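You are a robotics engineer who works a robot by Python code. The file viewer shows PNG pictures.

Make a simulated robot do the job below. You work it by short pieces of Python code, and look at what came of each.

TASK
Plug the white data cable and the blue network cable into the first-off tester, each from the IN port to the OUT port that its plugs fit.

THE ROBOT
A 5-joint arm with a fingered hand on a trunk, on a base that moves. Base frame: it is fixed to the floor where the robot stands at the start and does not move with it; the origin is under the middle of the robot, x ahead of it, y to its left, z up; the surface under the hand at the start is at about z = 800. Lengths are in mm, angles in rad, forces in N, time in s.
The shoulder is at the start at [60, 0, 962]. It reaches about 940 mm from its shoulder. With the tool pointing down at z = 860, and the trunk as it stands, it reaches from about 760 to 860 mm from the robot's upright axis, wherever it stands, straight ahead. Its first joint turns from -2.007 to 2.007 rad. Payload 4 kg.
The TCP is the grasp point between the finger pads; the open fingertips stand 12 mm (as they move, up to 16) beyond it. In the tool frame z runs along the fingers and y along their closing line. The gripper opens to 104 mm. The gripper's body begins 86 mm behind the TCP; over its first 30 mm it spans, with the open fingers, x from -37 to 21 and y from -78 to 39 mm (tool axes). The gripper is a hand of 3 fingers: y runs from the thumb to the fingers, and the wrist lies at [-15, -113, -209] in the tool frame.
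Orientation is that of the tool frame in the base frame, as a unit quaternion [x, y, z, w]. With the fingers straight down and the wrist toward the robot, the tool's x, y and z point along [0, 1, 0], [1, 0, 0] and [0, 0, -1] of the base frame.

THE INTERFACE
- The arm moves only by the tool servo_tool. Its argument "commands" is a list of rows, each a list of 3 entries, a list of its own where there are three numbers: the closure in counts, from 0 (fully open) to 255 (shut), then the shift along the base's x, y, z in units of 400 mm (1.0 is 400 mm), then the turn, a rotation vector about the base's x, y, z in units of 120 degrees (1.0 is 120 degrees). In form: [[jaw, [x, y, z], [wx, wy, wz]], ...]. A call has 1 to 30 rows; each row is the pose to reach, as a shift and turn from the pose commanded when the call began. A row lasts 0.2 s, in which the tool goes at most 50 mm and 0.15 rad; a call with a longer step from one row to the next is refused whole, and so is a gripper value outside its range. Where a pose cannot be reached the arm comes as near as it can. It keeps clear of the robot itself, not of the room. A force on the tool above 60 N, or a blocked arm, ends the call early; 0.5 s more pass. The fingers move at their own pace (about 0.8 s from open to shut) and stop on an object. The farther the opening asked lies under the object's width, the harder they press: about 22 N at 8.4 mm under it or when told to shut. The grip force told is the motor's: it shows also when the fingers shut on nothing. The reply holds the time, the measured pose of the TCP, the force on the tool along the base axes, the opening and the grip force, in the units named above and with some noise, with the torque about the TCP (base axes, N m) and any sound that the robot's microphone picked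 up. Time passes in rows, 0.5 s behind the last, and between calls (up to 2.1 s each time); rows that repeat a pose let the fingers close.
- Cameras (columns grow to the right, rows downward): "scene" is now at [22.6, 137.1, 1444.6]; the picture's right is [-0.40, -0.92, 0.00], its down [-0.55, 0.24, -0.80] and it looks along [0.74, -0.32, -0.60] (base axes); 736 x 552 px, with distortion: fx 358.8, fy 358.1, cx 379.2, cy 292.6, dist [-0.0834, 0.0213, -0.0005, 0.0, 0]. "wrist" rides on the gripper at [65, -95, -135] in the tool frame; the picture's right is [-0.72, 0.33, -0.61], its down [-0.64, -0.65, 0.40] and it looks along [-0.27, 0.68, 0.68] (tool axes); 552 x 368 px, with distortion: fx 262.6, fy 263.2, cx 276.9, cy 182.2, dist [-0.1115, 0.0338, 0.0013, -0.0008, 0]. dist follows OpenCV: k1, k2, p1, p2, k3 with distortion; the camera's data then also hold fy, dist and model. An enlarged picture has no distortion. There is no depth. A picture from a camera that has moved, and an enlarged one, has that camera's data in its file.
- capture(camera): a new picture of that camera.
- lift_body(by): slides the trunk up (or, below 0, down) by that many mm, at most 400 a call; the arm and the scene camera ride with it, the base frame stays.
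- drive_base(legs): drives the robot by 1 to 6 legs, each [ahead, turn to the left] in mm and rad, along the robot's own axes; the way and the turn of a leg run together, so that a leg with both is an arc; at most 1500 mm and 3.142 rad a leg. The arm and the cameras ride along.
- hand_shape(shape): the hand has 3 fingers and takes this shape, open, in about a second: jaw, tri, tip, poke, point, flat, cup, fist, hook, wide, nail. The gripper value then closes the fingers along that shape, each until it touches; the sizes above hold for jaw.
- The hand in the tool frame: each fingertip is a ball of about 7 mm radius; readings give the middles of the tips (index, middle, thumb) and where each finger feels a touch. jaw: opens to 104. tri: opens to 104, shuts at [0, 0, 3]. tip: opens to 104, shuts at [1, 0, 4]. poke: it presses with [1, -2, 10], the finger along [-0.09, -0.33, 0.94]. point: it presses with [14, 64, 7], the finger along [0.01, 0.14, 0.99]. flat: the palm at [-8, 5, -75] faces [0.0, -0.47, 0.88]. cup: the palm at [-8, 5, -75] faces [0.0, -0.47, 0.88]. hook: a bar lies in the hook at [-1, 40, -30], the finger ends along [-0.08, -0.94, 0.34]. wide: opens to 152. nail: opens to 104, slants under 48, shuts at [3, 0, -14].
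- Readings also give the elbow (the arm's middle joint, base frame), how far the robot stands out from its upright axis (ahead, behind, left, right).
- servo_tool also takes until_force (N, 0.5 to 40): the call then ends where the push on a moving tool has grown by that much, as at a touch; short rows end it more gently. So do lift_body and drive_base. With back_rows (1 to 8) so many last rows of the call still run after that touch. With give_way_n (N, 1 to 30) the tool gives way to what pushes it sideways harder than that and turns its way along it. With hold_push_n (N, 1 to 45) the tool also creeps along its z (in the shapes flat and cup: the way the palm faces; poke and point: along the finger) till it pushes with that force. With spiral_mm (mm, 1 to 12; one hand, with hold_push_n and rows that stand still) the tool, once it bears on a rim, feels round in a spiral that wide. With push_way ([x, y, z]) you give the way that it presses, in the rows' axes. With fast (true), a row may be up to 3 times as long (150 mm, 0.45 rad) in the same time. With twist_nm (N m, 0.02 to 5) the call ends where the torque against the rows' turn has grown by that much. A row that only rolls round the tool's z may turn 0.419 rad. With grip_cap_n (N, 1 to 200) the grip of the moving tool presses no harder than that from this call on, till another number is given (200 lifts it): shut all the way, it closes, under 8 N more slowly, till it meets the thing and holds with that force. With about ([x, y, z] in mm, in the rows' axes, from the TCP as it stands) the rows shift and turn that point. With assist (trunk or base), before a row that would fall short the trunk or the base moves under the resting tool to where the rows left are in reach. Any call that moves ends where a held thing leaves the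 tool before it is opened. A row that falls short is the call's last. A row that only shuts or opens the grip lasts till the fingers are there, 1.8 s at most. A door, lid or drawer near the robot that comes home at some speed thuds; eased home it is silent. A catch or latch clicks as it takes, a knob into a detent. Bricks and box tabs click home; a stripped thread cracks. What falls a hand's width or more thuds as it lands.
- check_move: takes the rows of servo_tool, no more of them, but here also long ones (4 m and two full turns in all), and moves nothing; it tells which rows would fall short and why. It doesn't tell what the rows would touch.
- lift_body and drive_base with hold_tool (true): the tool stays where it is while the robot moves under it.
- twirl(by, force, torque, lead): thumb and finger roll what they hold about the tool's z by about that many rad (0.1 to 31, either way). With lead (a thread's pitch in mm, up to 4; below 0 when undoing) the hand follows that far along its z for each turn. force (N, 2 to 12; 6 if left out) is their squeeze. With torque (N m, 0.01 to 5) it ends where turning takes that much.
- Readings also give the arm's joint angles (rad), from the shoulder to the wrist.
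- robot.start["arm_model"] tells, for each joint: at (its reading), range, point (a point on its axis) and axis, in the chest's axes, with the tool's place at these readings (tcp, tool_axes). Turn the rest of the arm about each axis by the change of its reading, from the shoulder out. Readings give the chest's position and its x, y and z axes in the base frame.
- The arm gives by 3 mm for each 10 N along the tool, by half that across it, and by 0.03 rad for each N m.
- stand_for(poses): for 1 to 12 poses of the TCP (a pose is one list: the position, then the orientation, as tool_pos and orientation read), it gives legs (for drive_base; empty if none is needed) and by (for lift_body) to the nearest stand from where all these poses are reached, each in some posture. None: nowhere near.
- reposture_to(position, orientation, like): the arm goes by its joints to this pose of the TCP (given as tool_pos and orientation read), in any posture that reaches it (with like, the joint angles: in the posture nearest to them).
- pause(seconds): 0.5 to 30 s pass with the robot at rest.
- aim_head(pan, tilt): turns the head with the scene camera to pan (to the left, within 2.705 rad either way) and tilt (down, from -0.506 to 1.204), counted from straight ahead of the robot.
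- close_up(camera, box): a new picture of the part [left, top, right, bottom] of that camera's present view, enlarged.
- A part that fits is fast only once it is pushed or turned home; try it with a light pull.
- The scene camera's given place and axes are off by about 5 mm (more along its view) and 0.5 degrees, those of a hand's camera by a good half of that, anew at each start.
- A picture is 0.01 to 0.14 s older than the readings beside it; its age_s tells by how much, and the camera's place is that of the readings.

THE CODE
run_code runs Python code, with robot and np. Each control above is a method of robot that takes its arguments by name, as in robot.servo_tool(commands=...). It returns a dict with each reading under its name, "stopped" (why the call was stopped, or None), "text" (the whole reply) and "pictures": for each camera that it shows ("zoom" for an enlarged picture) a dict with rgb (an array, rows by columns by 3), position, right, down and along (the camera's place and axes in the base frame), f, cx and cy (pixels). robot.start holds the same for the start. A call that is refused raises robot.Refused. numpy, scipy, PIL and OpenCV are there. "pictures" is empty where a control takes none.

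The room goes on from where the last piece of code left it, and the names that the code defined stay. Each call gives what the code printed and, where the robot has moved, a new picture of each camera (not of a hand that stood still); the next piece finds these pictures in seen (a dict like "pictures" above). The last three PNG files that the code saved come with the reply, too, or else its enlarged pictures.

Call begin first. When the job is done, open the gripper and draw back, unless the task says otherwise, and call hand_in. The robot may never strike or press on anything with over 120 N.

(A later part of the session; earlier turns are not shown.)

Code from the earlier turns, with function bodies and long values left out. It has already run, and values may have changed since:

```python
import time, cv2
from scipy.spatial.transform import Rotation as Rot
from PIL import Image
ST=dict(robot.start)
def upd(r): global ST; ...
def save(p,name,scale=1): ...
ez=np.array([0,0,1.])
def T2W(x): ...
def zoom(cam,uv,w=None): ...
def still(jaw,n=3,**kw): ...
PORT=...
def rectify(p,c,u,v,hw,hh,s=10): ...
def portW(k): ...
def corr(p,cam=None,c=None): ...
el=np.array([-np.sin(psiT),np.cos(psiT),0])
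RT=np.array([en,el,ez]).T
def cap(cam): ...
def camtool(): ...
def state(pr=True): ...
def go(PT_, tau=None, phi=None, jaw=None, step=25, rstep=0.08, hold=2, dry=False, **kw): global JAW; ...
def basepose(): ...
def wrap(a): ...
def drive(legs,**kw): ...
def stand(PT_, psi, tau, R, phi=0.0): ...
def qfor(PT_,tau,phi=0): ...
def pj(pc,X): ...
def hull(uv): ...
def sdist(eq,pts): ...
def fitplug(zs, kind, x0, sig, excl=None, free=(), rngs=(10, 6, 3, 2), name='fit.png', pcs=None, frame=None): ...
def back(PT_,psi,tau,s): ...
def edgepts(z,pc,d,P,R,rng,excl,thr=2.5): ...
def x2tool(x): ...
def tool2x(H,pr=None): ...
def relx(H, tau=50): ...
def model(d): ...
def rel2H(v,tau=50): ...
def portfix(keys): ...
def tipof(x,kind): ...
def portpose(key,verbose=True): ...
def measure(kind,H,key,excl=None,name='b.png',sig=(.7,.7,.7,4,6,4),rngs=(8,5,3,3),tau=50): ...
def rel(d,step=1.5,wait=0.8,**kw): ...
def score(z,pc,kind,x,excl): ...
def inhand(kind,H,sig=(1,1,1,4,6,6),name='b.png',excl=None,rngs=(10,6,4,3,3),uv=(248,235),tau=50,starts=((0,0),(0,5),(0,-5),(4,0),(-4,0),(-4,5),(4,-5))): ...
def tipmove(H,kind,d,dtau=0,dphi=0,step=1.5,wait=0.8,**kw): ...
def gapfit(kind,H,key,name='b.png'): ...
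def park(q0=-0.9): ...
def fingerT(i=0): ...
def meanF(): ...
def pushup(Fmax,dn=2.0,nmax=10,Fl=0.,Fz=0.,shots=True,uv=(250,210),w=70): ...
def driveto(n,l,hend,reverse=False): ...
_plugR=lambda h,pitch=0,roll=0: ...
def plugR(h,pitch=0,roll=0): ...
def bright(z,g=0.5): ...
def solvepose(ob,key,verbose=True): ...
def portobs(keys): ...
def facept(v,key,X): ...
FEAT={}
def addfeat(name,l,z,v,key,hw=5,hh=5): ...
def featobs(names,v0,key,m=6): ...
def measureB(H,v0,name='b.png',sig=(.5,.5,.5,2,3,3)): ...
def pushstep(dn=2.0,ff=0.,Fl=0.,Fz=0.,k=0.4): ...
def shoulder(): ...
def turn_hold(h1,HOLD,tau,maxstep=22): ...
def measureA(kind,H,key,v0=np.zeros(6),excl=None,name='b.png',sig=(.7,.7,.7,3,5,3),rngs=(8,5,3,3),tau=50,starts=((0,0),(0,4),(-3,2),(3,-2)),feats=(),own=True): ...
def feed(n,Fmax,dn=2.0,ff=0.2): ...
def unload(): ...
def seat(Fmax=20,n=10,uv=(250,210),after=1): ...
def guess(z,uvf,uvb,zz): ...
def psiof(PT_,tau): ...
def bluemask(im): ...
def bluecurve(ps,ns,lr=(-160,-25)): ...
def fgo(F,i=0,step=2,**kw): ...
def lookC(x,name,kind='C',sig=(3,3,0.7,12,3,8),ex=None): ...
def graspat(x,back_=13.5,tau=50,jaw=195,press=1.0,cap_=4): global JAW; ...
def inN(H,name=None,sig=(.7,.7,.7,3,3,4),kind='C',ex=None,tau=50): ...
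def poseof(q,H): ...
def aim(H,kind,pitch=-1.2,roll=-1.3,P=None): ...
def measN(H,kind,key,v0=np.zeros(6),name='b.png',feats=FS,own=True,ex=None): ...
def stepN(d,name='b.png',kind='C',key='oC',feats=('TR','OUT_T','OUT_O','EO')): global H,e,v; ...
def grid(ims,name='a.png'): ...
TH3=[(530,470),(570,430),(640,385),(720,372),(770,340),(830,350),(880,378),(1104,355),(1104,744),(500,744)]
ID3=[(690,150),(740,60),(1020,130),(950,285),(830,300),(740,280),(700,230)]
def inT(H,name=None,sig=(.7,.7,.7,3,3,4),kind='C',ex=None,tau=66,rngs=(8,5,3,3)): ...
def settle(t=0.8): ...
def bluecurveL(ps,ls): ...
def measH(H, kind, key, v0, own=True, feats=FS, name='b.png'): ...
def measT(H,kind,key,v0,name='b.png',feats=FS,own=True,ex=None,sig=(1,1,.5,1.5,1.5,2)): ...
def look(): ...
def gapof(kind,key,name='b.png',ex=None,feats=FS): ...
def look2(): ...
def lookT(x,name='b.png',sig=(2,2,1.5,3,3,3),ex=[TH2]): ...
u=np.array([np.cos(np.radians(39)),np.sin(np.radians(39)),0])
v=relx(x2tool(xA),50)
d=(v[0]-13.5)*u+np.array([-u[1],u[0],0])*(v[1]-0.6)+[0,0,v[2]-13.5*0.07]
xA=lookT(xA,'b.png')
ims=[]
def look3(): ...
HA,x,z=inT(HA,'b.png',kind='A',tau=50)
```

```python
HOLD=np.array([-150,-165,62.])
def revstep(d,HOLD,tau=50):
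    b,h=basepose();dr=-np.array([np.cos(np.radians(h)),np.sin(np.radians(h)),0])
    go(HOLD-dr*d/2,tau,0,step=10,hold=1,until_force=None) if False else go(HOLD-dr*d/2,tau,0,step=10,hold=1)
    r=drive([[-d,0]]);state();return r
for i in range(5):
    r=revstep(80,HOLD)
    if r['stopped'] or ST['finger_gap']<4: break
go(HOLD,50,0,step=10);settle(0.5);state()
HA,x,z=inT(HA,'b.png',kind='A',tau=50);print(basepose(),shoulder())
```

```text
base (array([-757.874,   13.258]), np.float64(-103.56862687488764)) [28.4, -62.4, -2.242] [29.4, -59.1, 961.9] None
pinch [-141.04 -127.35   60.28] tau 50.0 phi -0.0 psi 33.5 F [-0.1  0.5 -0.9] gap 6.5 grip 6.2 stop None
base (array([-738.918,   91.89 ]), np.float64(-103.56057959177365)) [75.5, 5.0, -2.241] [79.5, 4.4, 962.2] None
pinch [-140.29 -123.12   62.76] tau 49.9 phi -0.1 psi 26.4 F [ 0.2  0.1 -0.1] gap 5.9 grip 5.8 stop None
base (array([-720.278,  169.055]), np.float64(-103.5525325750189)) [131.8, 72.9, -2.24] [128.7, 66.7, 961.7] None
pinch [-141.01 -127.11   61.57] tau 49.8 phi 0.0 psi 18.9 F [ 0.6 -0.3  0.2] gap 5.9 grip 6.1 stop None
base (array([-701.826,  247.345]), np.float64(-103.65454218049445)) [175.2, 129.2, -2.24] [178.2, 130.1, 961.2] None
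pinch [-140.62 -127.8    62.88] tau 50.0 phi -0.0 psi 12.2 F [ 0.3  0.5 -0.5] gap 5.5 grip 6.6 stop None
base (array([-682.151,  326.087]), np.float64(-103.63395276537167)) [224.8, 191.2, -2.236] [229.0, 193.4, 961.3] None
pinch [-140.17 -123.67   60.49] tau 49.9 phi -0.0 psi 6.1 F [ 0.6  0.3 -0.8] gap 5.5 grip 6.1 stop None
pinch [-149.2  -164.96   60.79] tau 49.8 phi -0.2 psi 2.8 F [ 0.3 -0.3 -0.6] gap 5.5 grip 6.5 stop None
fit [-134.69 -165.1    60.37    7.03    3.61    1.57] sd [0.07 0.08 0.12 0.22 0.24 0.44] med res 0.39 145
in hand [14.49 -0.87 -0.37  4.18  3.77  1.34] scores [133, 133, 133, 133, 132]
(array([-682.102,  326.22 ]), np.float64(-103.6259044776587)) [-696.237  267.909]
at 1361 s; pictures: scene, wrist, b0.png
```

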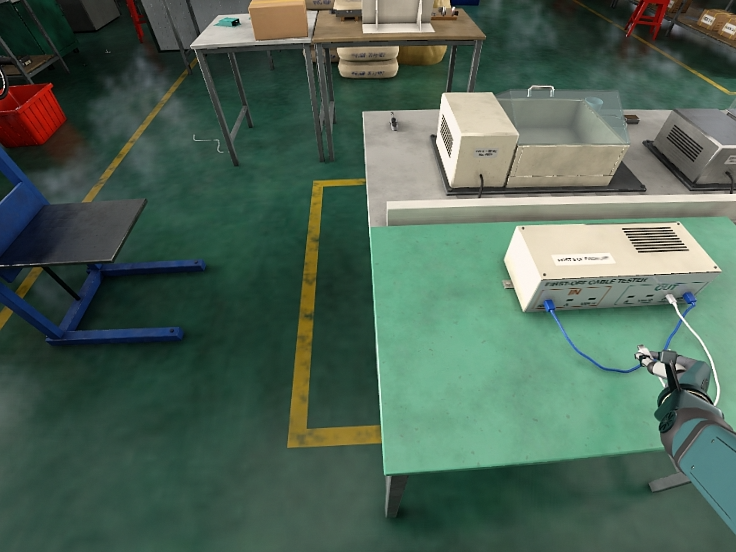

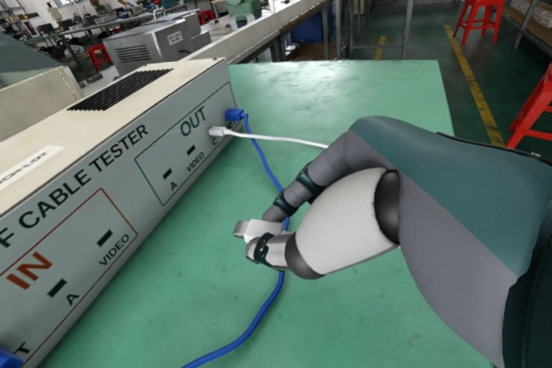

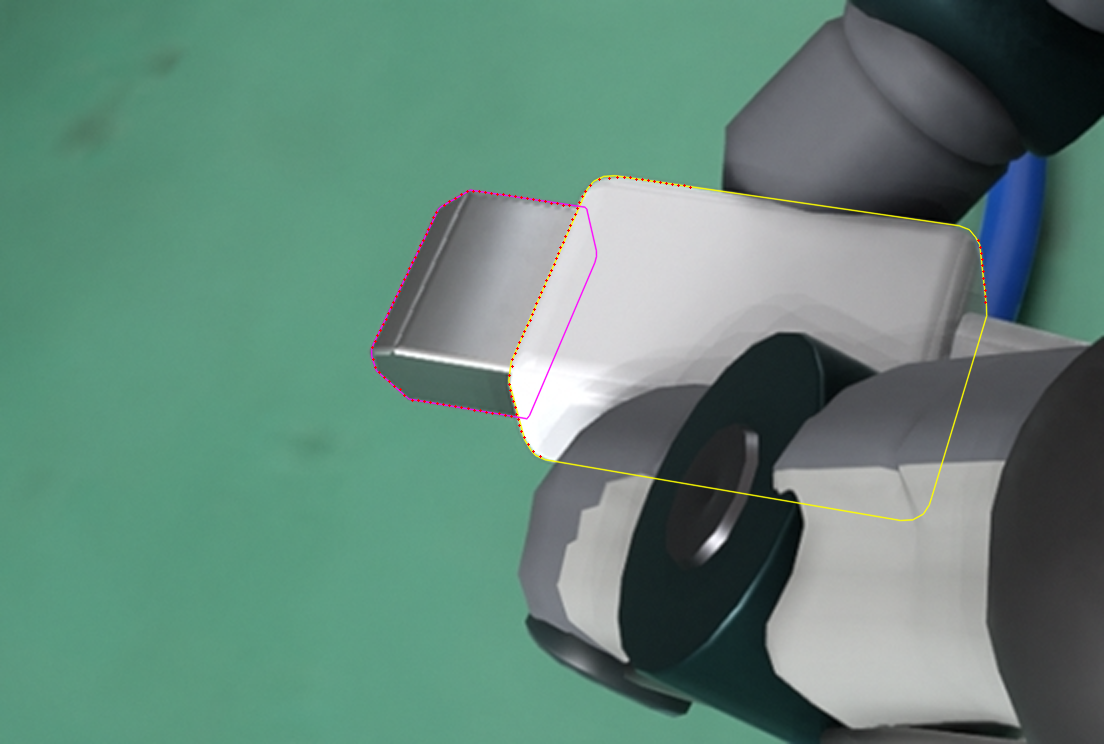

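```python
HOLD=np.array([-140,-150,62.])
turn_hold(-113.3,HOLD,48);state()
for i,H_ in enumerate(([-140,-150,62.],[-140,-135,62.],[-140,-120,64.])):
    r=revstep(91,np.array(H_),48)
    if r['stopped'] or ST['finger_gap']<3.5: break
go((-130,-115,62),48,0,step=10);settle(0.5);state()
HA,x,z=inT(HA,'b.png',kind='A',tau=50);print(basepose(),shoulder())
print(aim(HA,'A',pitch=-0.8,roll=-0.6,P=(-24,-85,40.3)))
```

```text
base (array([-682.192,  326.178]), np.float64(-113.26021050247)) [228.0, 192.9, -2.408] [229.0, 193.5, 961.3] None
pinch [-140.55 -152.17   59.95] tau 48.1 phi -0.1 psi 5.3 F [-0.1  0.3 -0.7] gap 5.5 grip 6.4 stop None
base (array([-647.294,  409.397]), np.float64(-113.23593424139689)) [294.7, 253.5, -2.407] [295.5, 254.5, 961.4] None
pinch [-122.13 -107.91   63.83] tau 47.8 phi -0.2 psi 2.0 F [-0.1  0.4  0.1] gap 5.5 grip 6.1 stop None
base (array([-611.16 ,  492.084]), np.float64(-113.22784191796399)) [362.5, 314.0, -2.41] [362.9, 314.5, 962.5] None
pinch [-121.88  -94.34   61.4 ] tau 47.9 phi 0.2 psi -3.7 F [ 0.4  0.1 -0.5] gap 5.5 grip 6.3 stop None
base (array([-575.613,  574.61 ]), np.float64(-113.23977123572423)) [427.5, 376.1, -2.402] [429.7, 374.6, 961.1] None
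pinch [-121.52  -77.88   64.87] tau 48.0 phi -0.1 psi -9.1 F [-1.1 -0.1  0.2] gap 5.4 grip 6.4 stop None
pinch [-130.63 -113.95   62.14] tau 47.8 phi -0.1 psi -11.0 F [-0.1  0.  -0.4] gap 5.1 grip 6.0 stop None
fit [-116.51 -117.96   61.22   -6.32    3.85    2.66] sd [0.05 0.09 0.12 0.27 0.27 0.47] med res 0.42 148
in hand [14.64 -1.21 -0.33  4.73  6.    2.41] scores [123, 123, 89, 89, 87]
(array([-575.689,  575.015]), np.float64(-113.21974947686057)) [-599.345  519.875]
(array([43.468,  3.561]), array([ -9.493, -86.321,  38.384,   4.703,  -0.8  ,  -0.6  ]), array([23.675, -0.567, -2.044]), np.float64(8.999999811666153e-06))
at 1376 s; pictures: scene, wrist, b0.png
```

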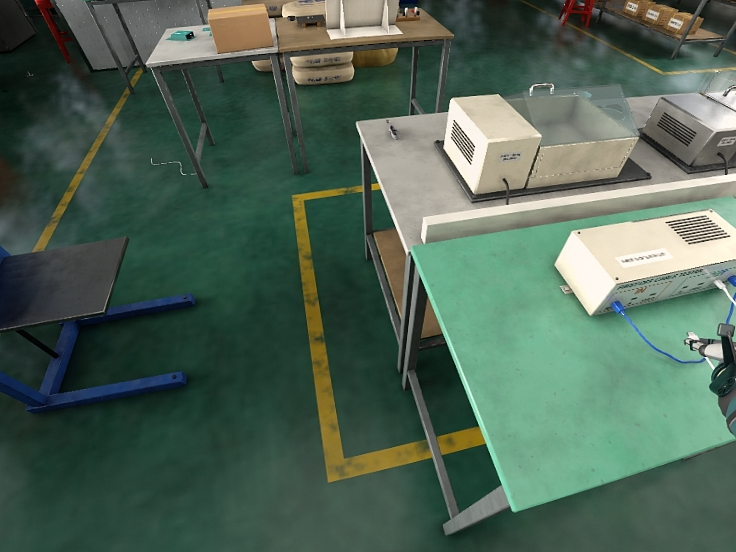

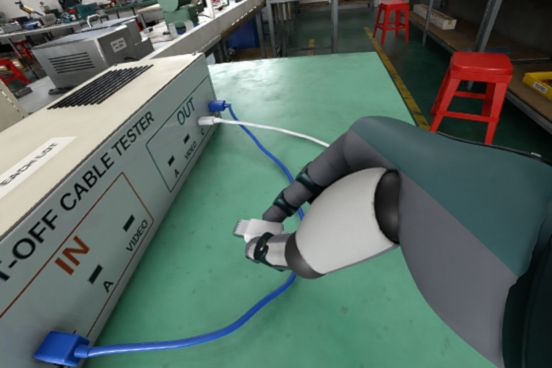

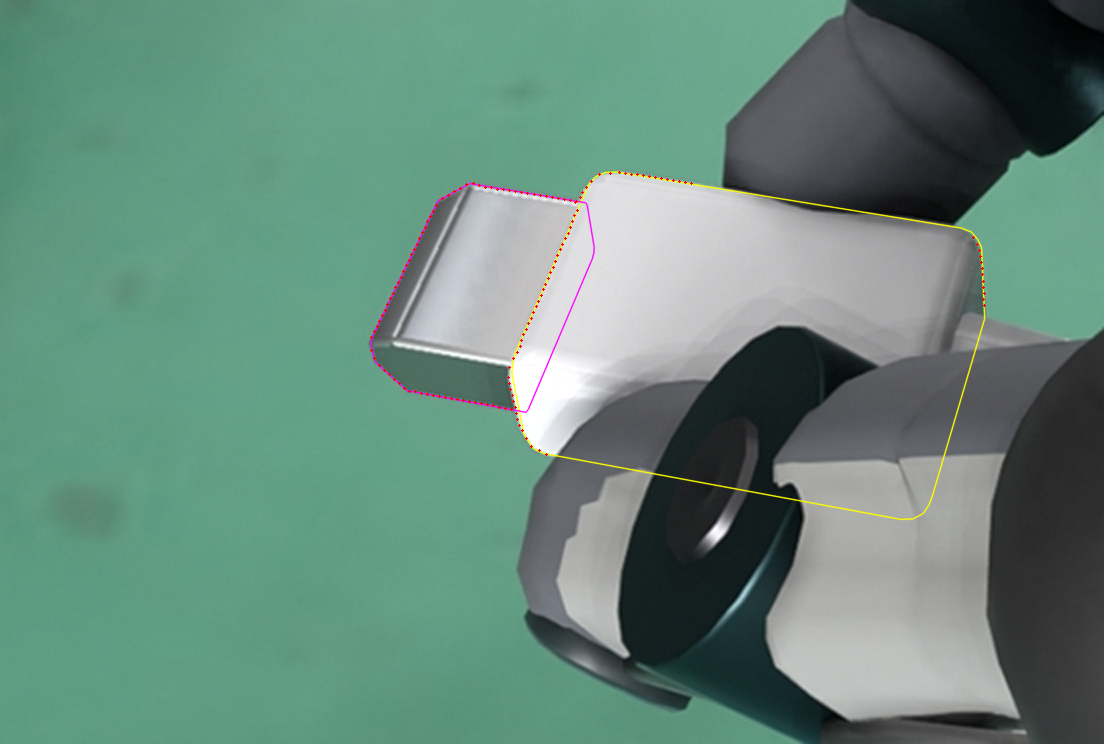

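```python
HOLD=np.array([-130,-115,62.])
turn_hold(-38,HOLD,46);settle(0.5);state()
upd(robot.aim_head(pan=0.0,tilt=0.8))
HA,x,z=inT(HA,'b.png',kind='A',tau=50);print(basepose(),shoulder())
print(aim(HA,'A',pitch=-0.8,roll=-0.6,P=(-20,-85,41.5)))
```

```text
base (array([-575.731,  575.106]), np.float64(-98.37363016267871)) [429.1, 376.8, -2.145] [429.8, 375.1, 961.7] None
base (array([-575.64 ,  575.148]), np.float64(-86.39303269955113)) [427.9, 373.9, -1.942] [429.9, 375.1, 961.7] None
base (array([-575.731,  575.106]), np.float64(-75.54030343633958)) [430.4, 372.9, -1.75] [429.8, 375.1, 961.7] None
base (array([-575.773,  575.197]), np.float64(-65.67640187715364)) [430.9, 375.7, -1.577] [429.8, 375.2, 961.7] None
base (array([-575.822,  575.064]), np.float64(-55.67369038331567)) [429.6, 374.4, -1.402] [429.7, 375.1, 961.7] None
base (array([-575.871,  574.932]), np.float64(-45.318520557715615)) [429.8, 372.3, -1.221] [429.6, 375.0, 961.7] None
base (array([-575.822,  575.064]), np.float64(-37.901184057825496)) [431.8, 374.7, -1.089] [429.7, 375.1, 961.7] None
pinch [-130.92 -115.03   62.26] tau 45.8 phi 0.2 psi -15.2 F [-0.1 -0.6 -0.3] gap 5.7 grip 6.5 stop None
fit [-117.2  -120.2    61.11  -10.15    3.26    3.46] sd [0.04 0.1  0.13 0.26 0.27 0.47] med res 0.41 147
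in hand [14.62 -1.37 -0.07  5.08  7.47  3.27] scores [122, 121, 121, 121, 120]
(array([-575.822,  575.064]), np.float64(-37.901184057825496)) [-528.478  538.206]
(array([42.095,  4.59 ]), array([ -5.633, -87.33 ,  39.539,   1.795,  -0.8  ,  -0.6  ]), array([23.561, -2.042, -2.089]), np.float64(9.999999580793443e-07))
at 1400 s; pictures: scene, wrist, b0.png
```

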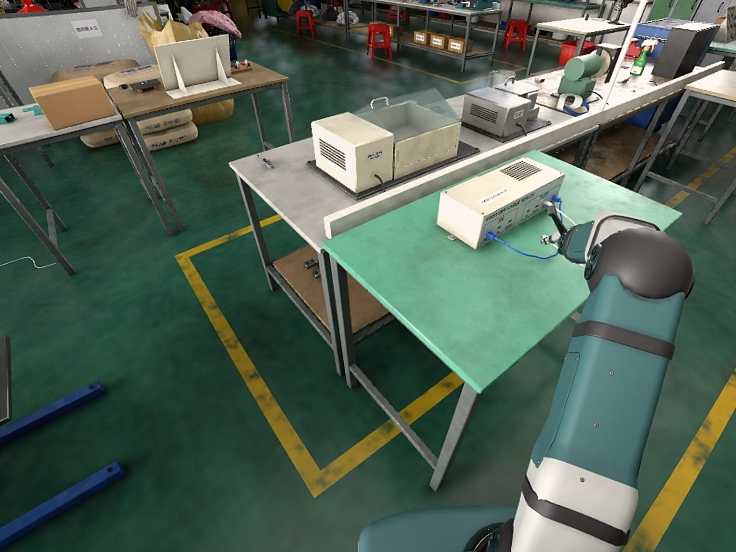

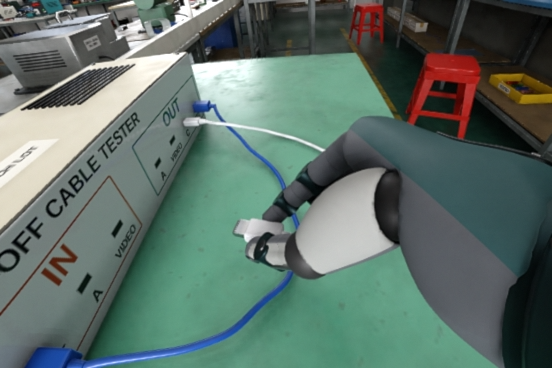

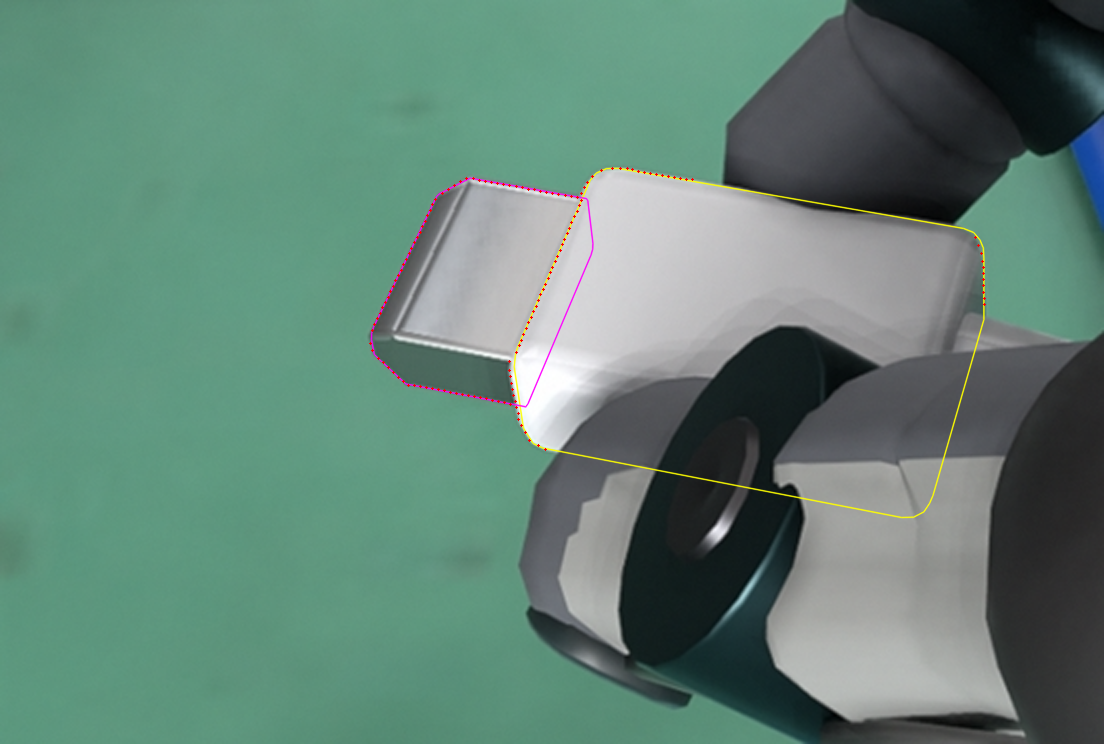

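```python
print(ST['fingertips'],ST.get('touch'))
go((-110,-110,50),43,2,step=6);settle(0.8);state()
z=zoom('wrist',(252,230),92);pc=corr(z)
HA,x,z0=inT(HA,None,kind='A',tau=50)
z=z0;pc=corr(z);ims=[]
for ro in (-2,-1,0,1,2,3,4):
    y=x.copy();y[5]=ro
    y=fitplug([z],'A',y,np.array([1,1,1,3,3,0.02]),excl=[[TH3,ID3]],rngs=(5,3,2,2),name='t.png')
    print(ro,int(score(z,pc,'A',y,[TH3,ID3])),relx(x2tool(y),50).round(2))
    if ro in(-1,2): ims.append(cv2.resize(np.array(Image.open('t0.png'))[130:500,340:700],None,fx=2,fy=2,interpolation=cv2.INTER_CUBIC))
save(np.hstack(ims),'a.png')
save(cv2.resize(z['rgb'][60:250,170:380],None,fx=5,fy=5,interpolation=cv2.INTER_CUBIC),'b.png')
```

```text
[[0.9, 14.3, 4.7], [-7.9, -2.1, -57.8], [0.3, -12.1, 3.4]] [[0.6, 9.2, 4.9], None, [1.4, -5.8, 3.2]]
pinch [-110.51 -108.23   49.33] tau 43.0 phi 1.6 psi -11.5 F [ 0.1  0.5 -0.5] gap 5.6 grip 6.0 stop None
in hand [14.61 -1.36 -0.08  5.03  7.21  3.25] scores [122, 121, 121, 121, 121]
fit [ -96.57 -112.55   47.41   -8.19   -0.02   -2.  ] sd [0.04 0.12 0.15 0.18 0.24 0.02] med res 0.59 150
-2 107 [14.66 -1.39 -0.17  3.38  7.08 -0.82]
fit [ -96.56 -112.59   47.36   -7.81   -0.01   -1.  ] sd [0.04 0.12 0.15 0.2  0.25 0.02] med res 0.55 149
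-1 108 [14.68 -1.43 -0.22  3.77  7.09  0.13]
fit [ -96.57 -112.58   47.39   -7.4     0.      0.  ] sd [0.05 0.13 0.16 0.2  0.24 0.02] med res 0.58 147
0 111 [14.67 -1.42 -0.19  4.17  7.11  1.08]
fit [ -96.56 -112.59   47.38   -7.07    0.02    1.  ] sd [0.05 0.13 0.17 0.21 0.25 0.02] med res 0.56 147
1 118 [14.68 -1.43 -0.19  4.51  7.13  2.04]
fit [ -96.57 -112.56   47.44   -6.69    0.06    2.  ] sd [0.05 0.12 0.16 0.21 0.25 0.02] med res 0.52 147
2 121 [14.65 -1.4  -0.14  4.89  7.18  2.99]
fit [ -96.61 -112.48   47.57   -6.26    0.1     3.  ] sd [0.05 0.13 0.16 0.2  0.24 0.02] med res 0.48 147
3 121 [14.58 -1.34 -0.02  5.33  7.23  3.94]
fit [ -96.67 -112.36   47.76   -5.86    0.18    4.  ] sd [0.06 0.15 0.19 0.21 0.25 0.02] med res 0.5 147
4 113 [14.48 -1.24  0.17  5.72  7.32  4.89]
at 1403 s; pictures: scene, wrist, t0.png, a.png, b.png
```

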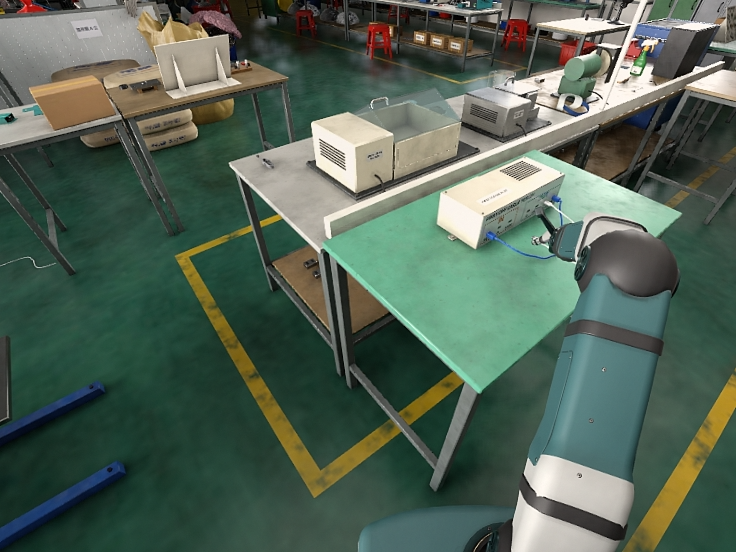

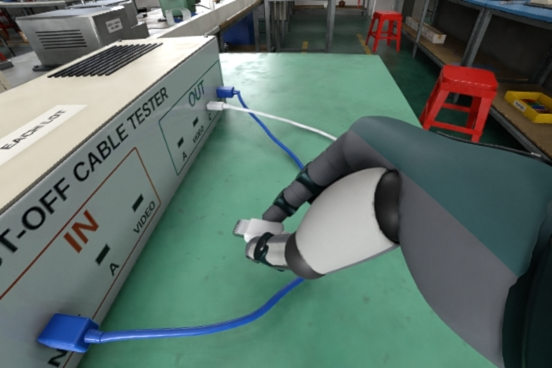

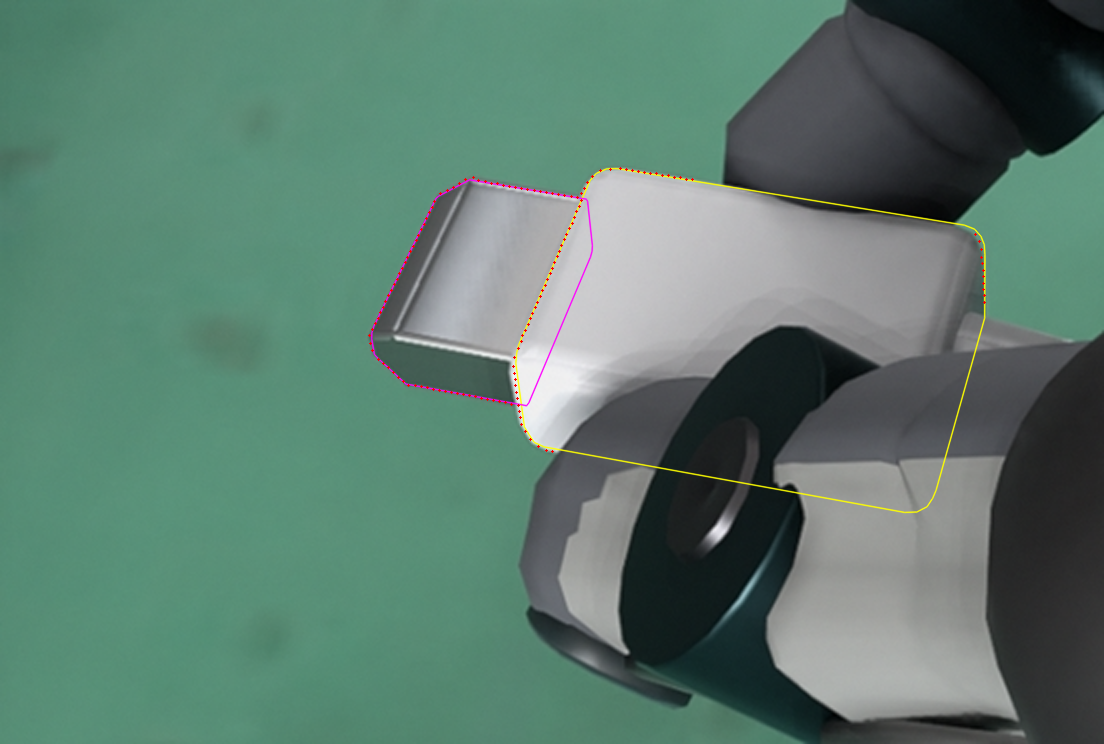

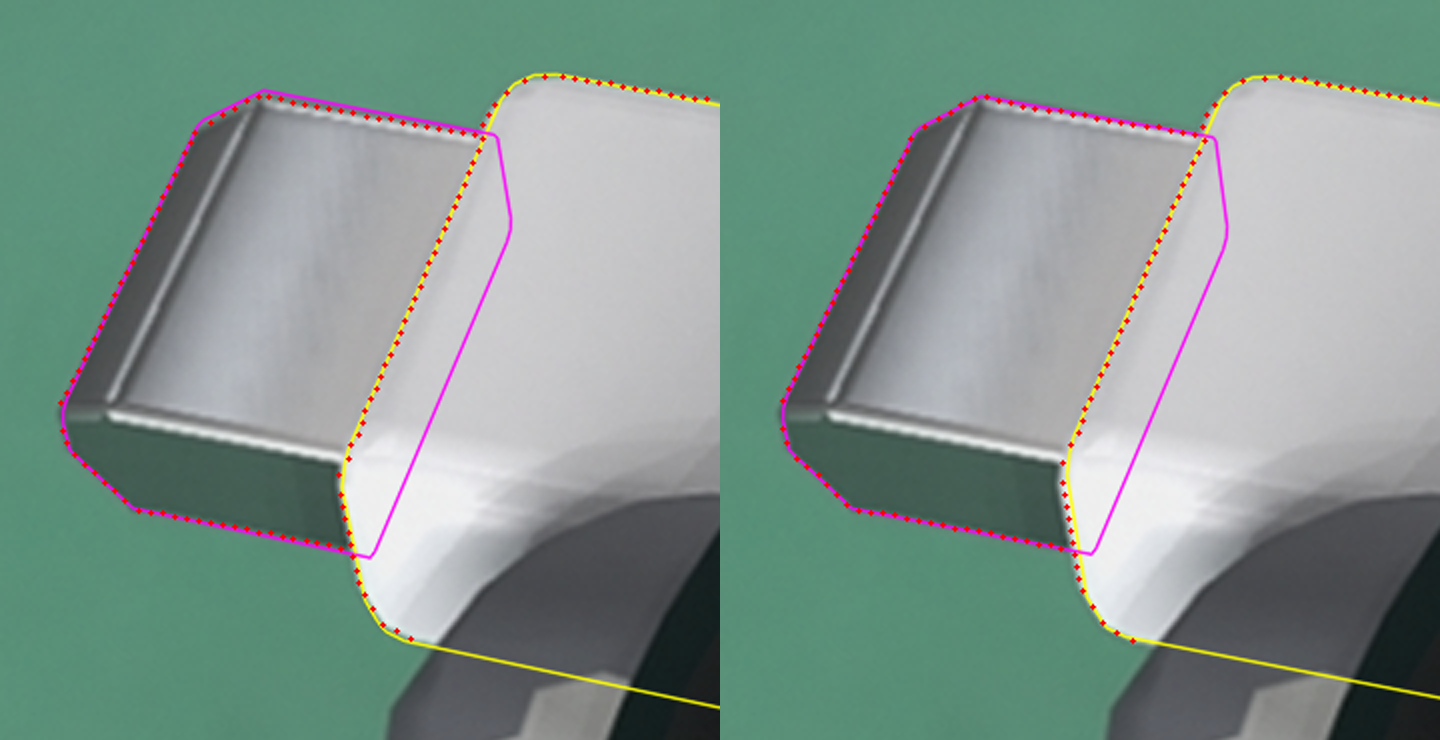

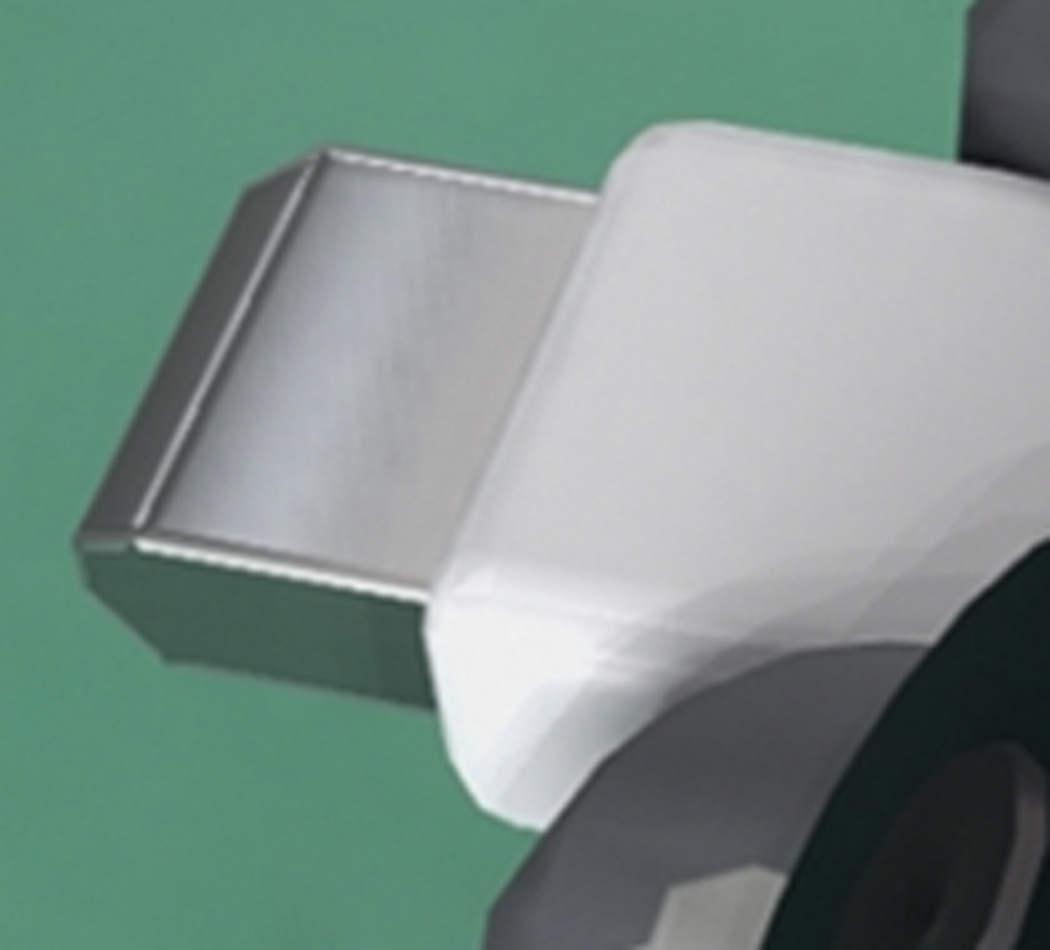

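```python
go((-70,-92,46),42.5,2.5,step=5,until_force=3);go((-38,-83.5,42.5),42.5,2.5,step=4,until_force=3);settle(0.8);state()
ob=portobs(['iA','iV','oA','oV']);print(len(ob))
vA=solvepose(ob,'iA')
ob+=featobs(list(FEAT),vA,'iA');vA=solvepose(ob,'iA')
HA,x,z=inT(HA,'b.png',kind='A',tau=50,sig=(1,1,.5,1.5,1.5,1))
print('tip rel port',(tipof(x,'A')-np.r_[0,PORT['iA'][:2]]-vA[:3]).round(2),x[3:6].round(1))
save(bright(zoom('wrist',(215,235),150),0.8),'a.png',2)
```

```text
pinch [-37.47 -84.17  44.91] tau 42.4 phi 2.4 psi -5.4 F [ 0.2  0.1 -1.1] gap 5.6 grip 6.9 stop None
4
tester offset [1.97 0.86 1.88] mrad [-3.4  0.   0.6] sd [0.26 0.39 0.5 ] res px [-0.   0.   0.1 -0.1 -0.1  0.1  0.  -0.1]
TR 0.92; BR 0.15; T 0.17; oC 0.56; Nn 0.24; OUT_T 0.92; OUT_O 0.82; Cc 0.95; EO 0.95; 
tester offset [1.62 1.34 2.51] mrad [-0.7 -0.8  2.8] sd [0.18 0.28 0.35] res px [ 0.1  0.2  0.1 -0.3 -0.6  0.2 -0.8  0.3 -0.   0.4  0.4 -0.1  0.1 -0.1  0.7 -0.9]
fit [-23.39 -86.02  44.17  -0.38   0.6    0.99] sd [0.04 0.09 0.11 0.21 0.26 0.26] med res 0.74 148
in hand [14.19 -0.51  1.08  5.08  8.41  2.73] scores [108, 108, 108, 106, 104]
tip rel port [-15.8   -2.45   1.43] [-0.4  0.6  1. ]
at 1408 s; pictures: scene, wrist, b0.png, a.png
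```

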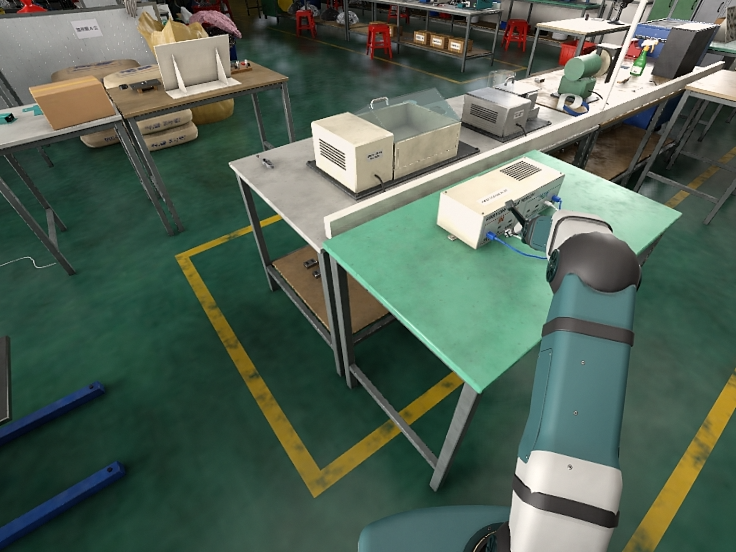

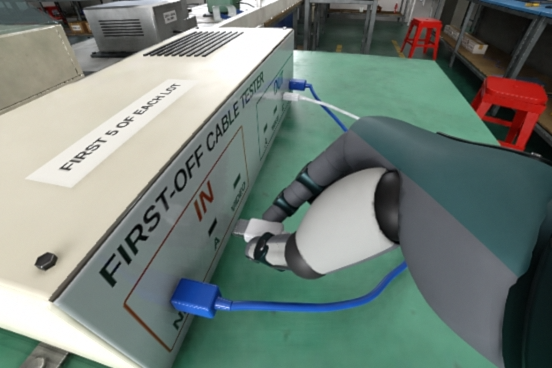

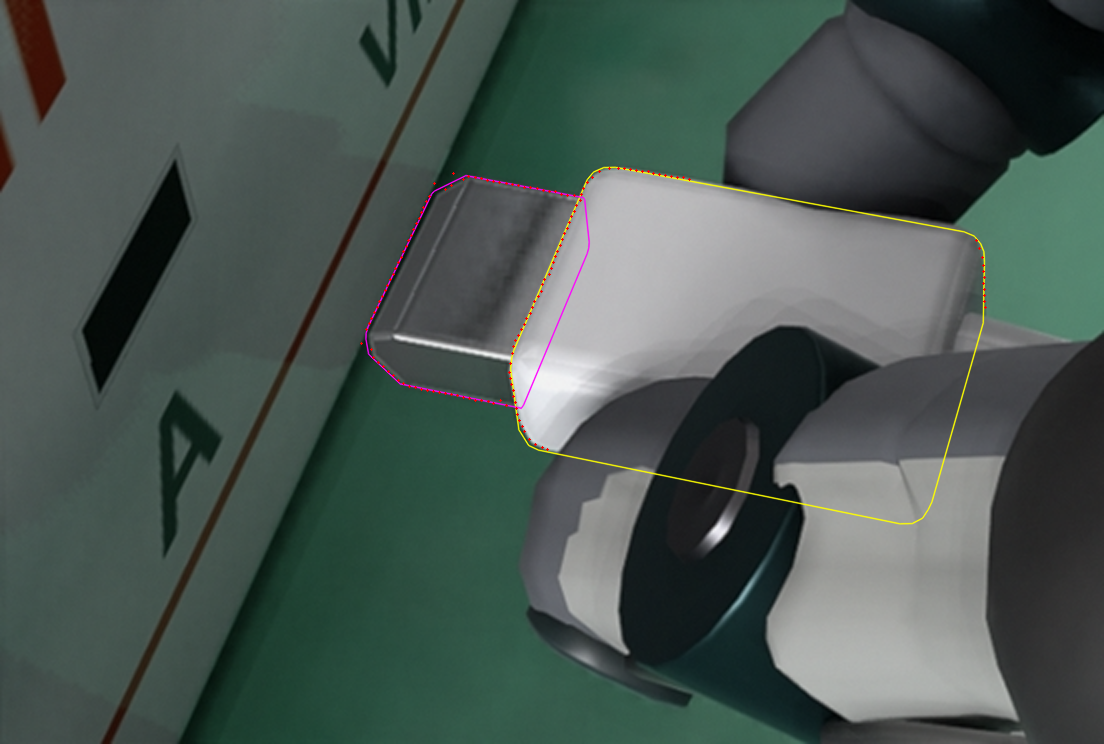

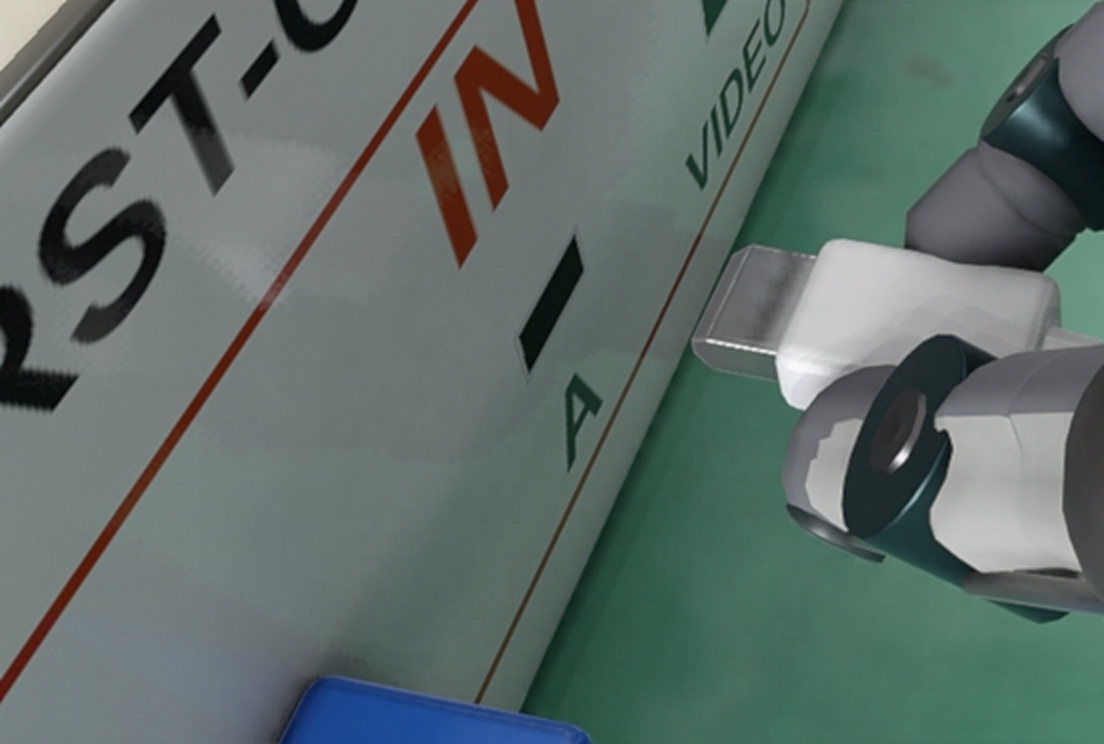

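```python
ob=portobs(['iA','iV','oA','oV']);v1=solvepose(ob,'iA');vA=(2*v1+vA)/3
f=corr(cap('wrist'))
R_=Rot.from_rotvec(RT@vA[3:]).as_matrix()
im=rectify(corr(bright(zoom('wrist',(205,215),200),0.6)),facept(vA,'iA',T2W([0,-95,50])),-R_@el,-R_@ez,55,42);save(im,'a.png')
HA0=rel2H(np.array([14.45,-1.0,0.35,4.7,7.5,2.3]),50)
x=tool2x(HA0,camtool());e=tipof(x,'A')-np.r_[0,PORT['iA'][:2]]-vA[:3];print(e.round(2),x[3:6].round(1))
```

```text
tester offset [1.96 0.87 1.89] mrad [-3.3  0.   0.6] sd [0.26 0.39 0.5 ] res px [-0.   0.   0.1 -0.1 -0.   0.1  0.  -0.1]
[-15.92  -2.73   0.96] [-0.8 -0.3  0.5]
at 1408 s; pictures: a.png
```

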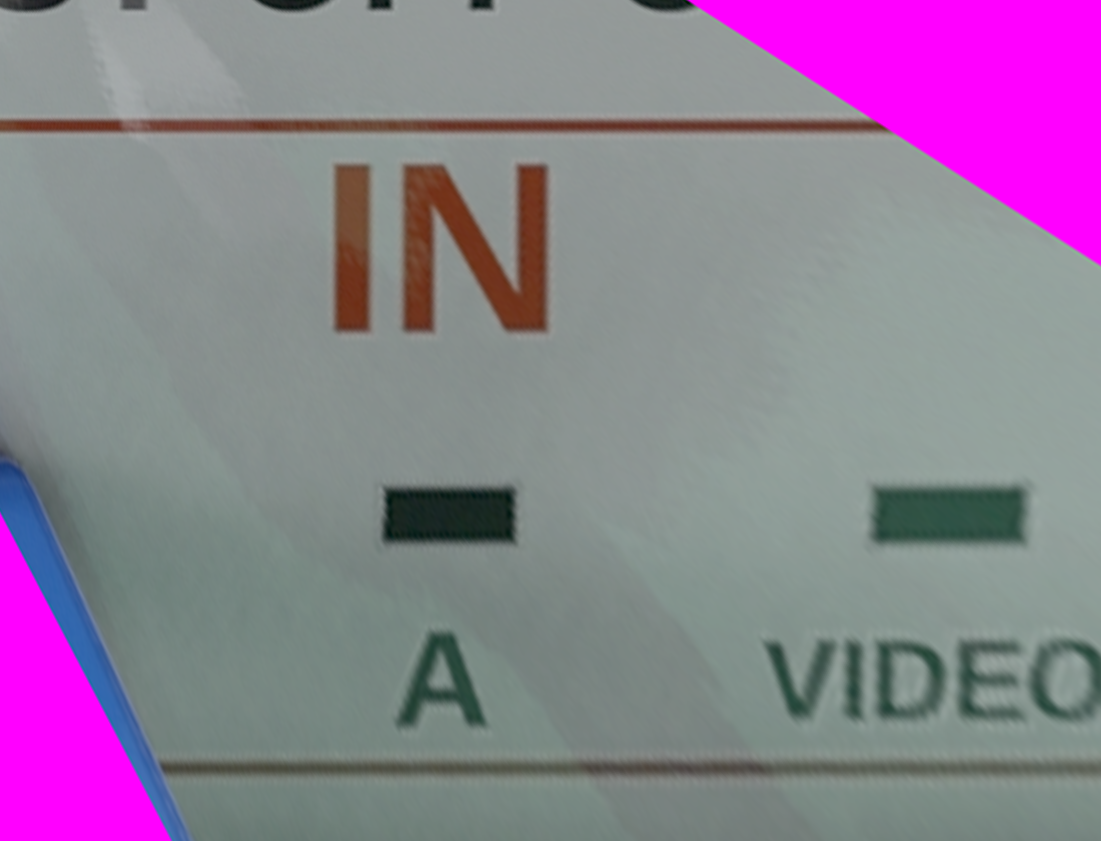

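```python
for nm,l_,z_ in (('IN_N',-91,61),('IN_I',-77,61),('A_in',-84,24),('VI_in',-123,24)): addfeat(nm,l_,z_,vA,'iA',hw=6,hh=6)
FI=['IN_N','IN_I','A_in','VI_in']
def measA(v0,own=True,name='b.png',fit=True):
    ob=portobs((['iA'] if own else [])+['iV','oA','oV'])+featobs(FI,v0,'iA');v=solvepose(ob,'iA')
    X=np.r_[0,PORT['iA'][:2]]+v[:3]
    x=tool2x(HA0,camtool());e=tipof(x,'A')-X;print(len(ob),'refs; TIP rel port (stored hold)',e.round(2),x[3:6].round(1),ST['fingertips'])
    if fit:
        H,x2,z=inT(HA0,name,kind='A',tau=50,sig=(.5,.5,.3,1,1,.7),rngs=(8,5,3,3));print('   refit',(tipof(x2,'A')-X).round(2),x2[3:6].round(1))
    return v,e
tipmove(HA0,'A',np.array([-4.5,0,0])-e,dtau=-0.5,step=2,until_force=3)
vA,e=measA(vA)
```

```text
pinch [-27.08 -82.96  43.33] tau 41.8 phi 2.4 psi -4.3 F [-0.  -0.2  0.3] gap 5.6 grip 6.8 stop None
IN_N 1.0; IN_I 0.99; A_in 0.98; VI_in 0.99; 
tester offset [ 1.64 -0.34  1.6 ] mrad [-1.6 -0.2 -0.4] sd [0.1  0.17 0.2 ] res px [-0.3 -0.2 -0.1 -0.1 -0.   0.2 -0.   0.1  0.2 -0.2 -0.   0.6 -0.   0.1  0.4 -0.3]
8 refs; TIP rel port (stored hold) [-5.3   0.27 -0.39] [ 0.3 -0.9  0.5] [[0.9, 14.3, 4.7], [-7.9, -2.1, -57.8], [0.3, -12.1, 3.4]]
fit [-12.73 -85.41  41.45  -0.59  -2.14   0.08] sd [0.03 0.06 0.07 0.17 0.19 0.19] med res 0.39 150
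in hand [14.62 -1.27  0.17  3.78  6.27  1.96] scores [123, 119, 118, 117, 114]
   refit [-5.18 -0.17 -0.77] [-0.7 -2.1  0.1]
at 1411 s; pictures: scene, wrist, b0.png
```

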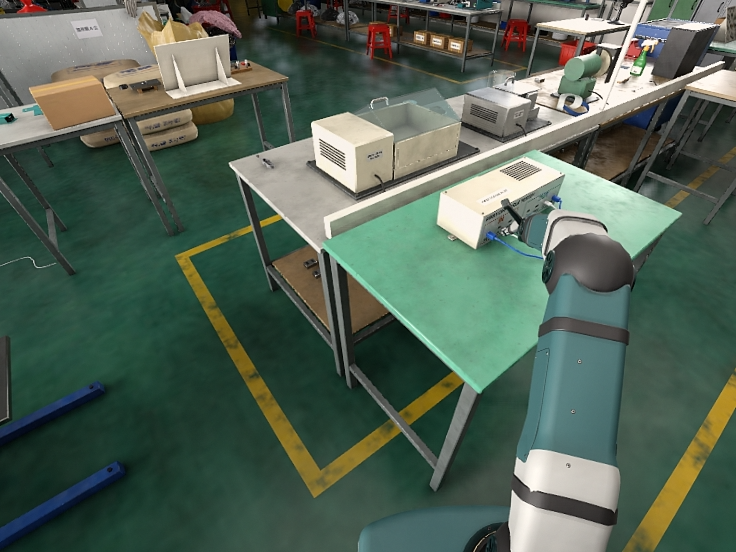

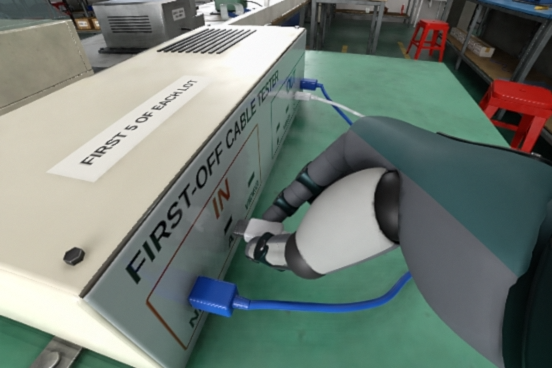

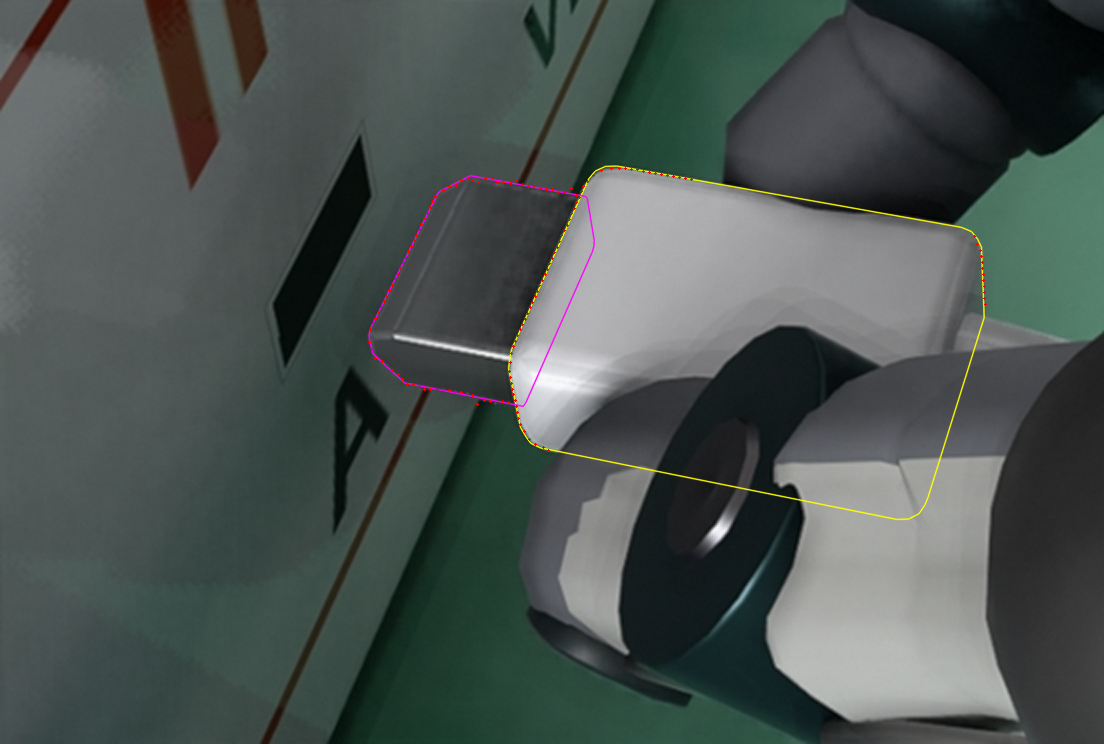

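```python
HA0=rel2H(np.array([14.53,-1.15,0.25,4.25,6.9,2.1]),50)
tipmove(HA0,'A',np.array([3.5,-0.05,0.7]),dtau=0.5,step=1.0,until_force=3)
vA,e=measA(vA)
```

```text
pinch [-23.37 -82.3   43.2 ] tau 42.3 phi 2.4 psi -4.5 F [-0.   0.5  0. ] gap 5.6 grip 6.2 stop None
IN_N 1.0; IN_I 0.98; A_in 0.94; VI_in 0.98; 
tester offset [1.7  0.68 0.6 ] mrad [-0.4  0.  -0.1] sd [0.1  0.17 0.21] res px [-0.2 -0.9 -0.1  0.5  0.4 -0.1 -0.4  0.4 -0.1  0.   0.3 -0.2]
6 refs; TIP rel port (stored hold) [-1.58 -0.38  0.51] [-0.3 -0.9  0.3] [[0.9, 14.3, 4.7], [-7.9, -2.1, -57.8], [0.3, -12.1, 3.4]]
fit [ -9.04 -84.65  41.59  -0.46  -1.68   0.05] sd [0.03 0.06 0.08 0.17 0.19 0.19] med res 0.4 148
in hand [14.57 -1.16  0.29  4.12  6.18  1.87] scores [117, 116, 115, 115, 114]
   refit [-1.54 -0.41  0.43] [-0.5 -1.6  0.1]
at 1413 s; pictures: scene, wrist, b0.png
```

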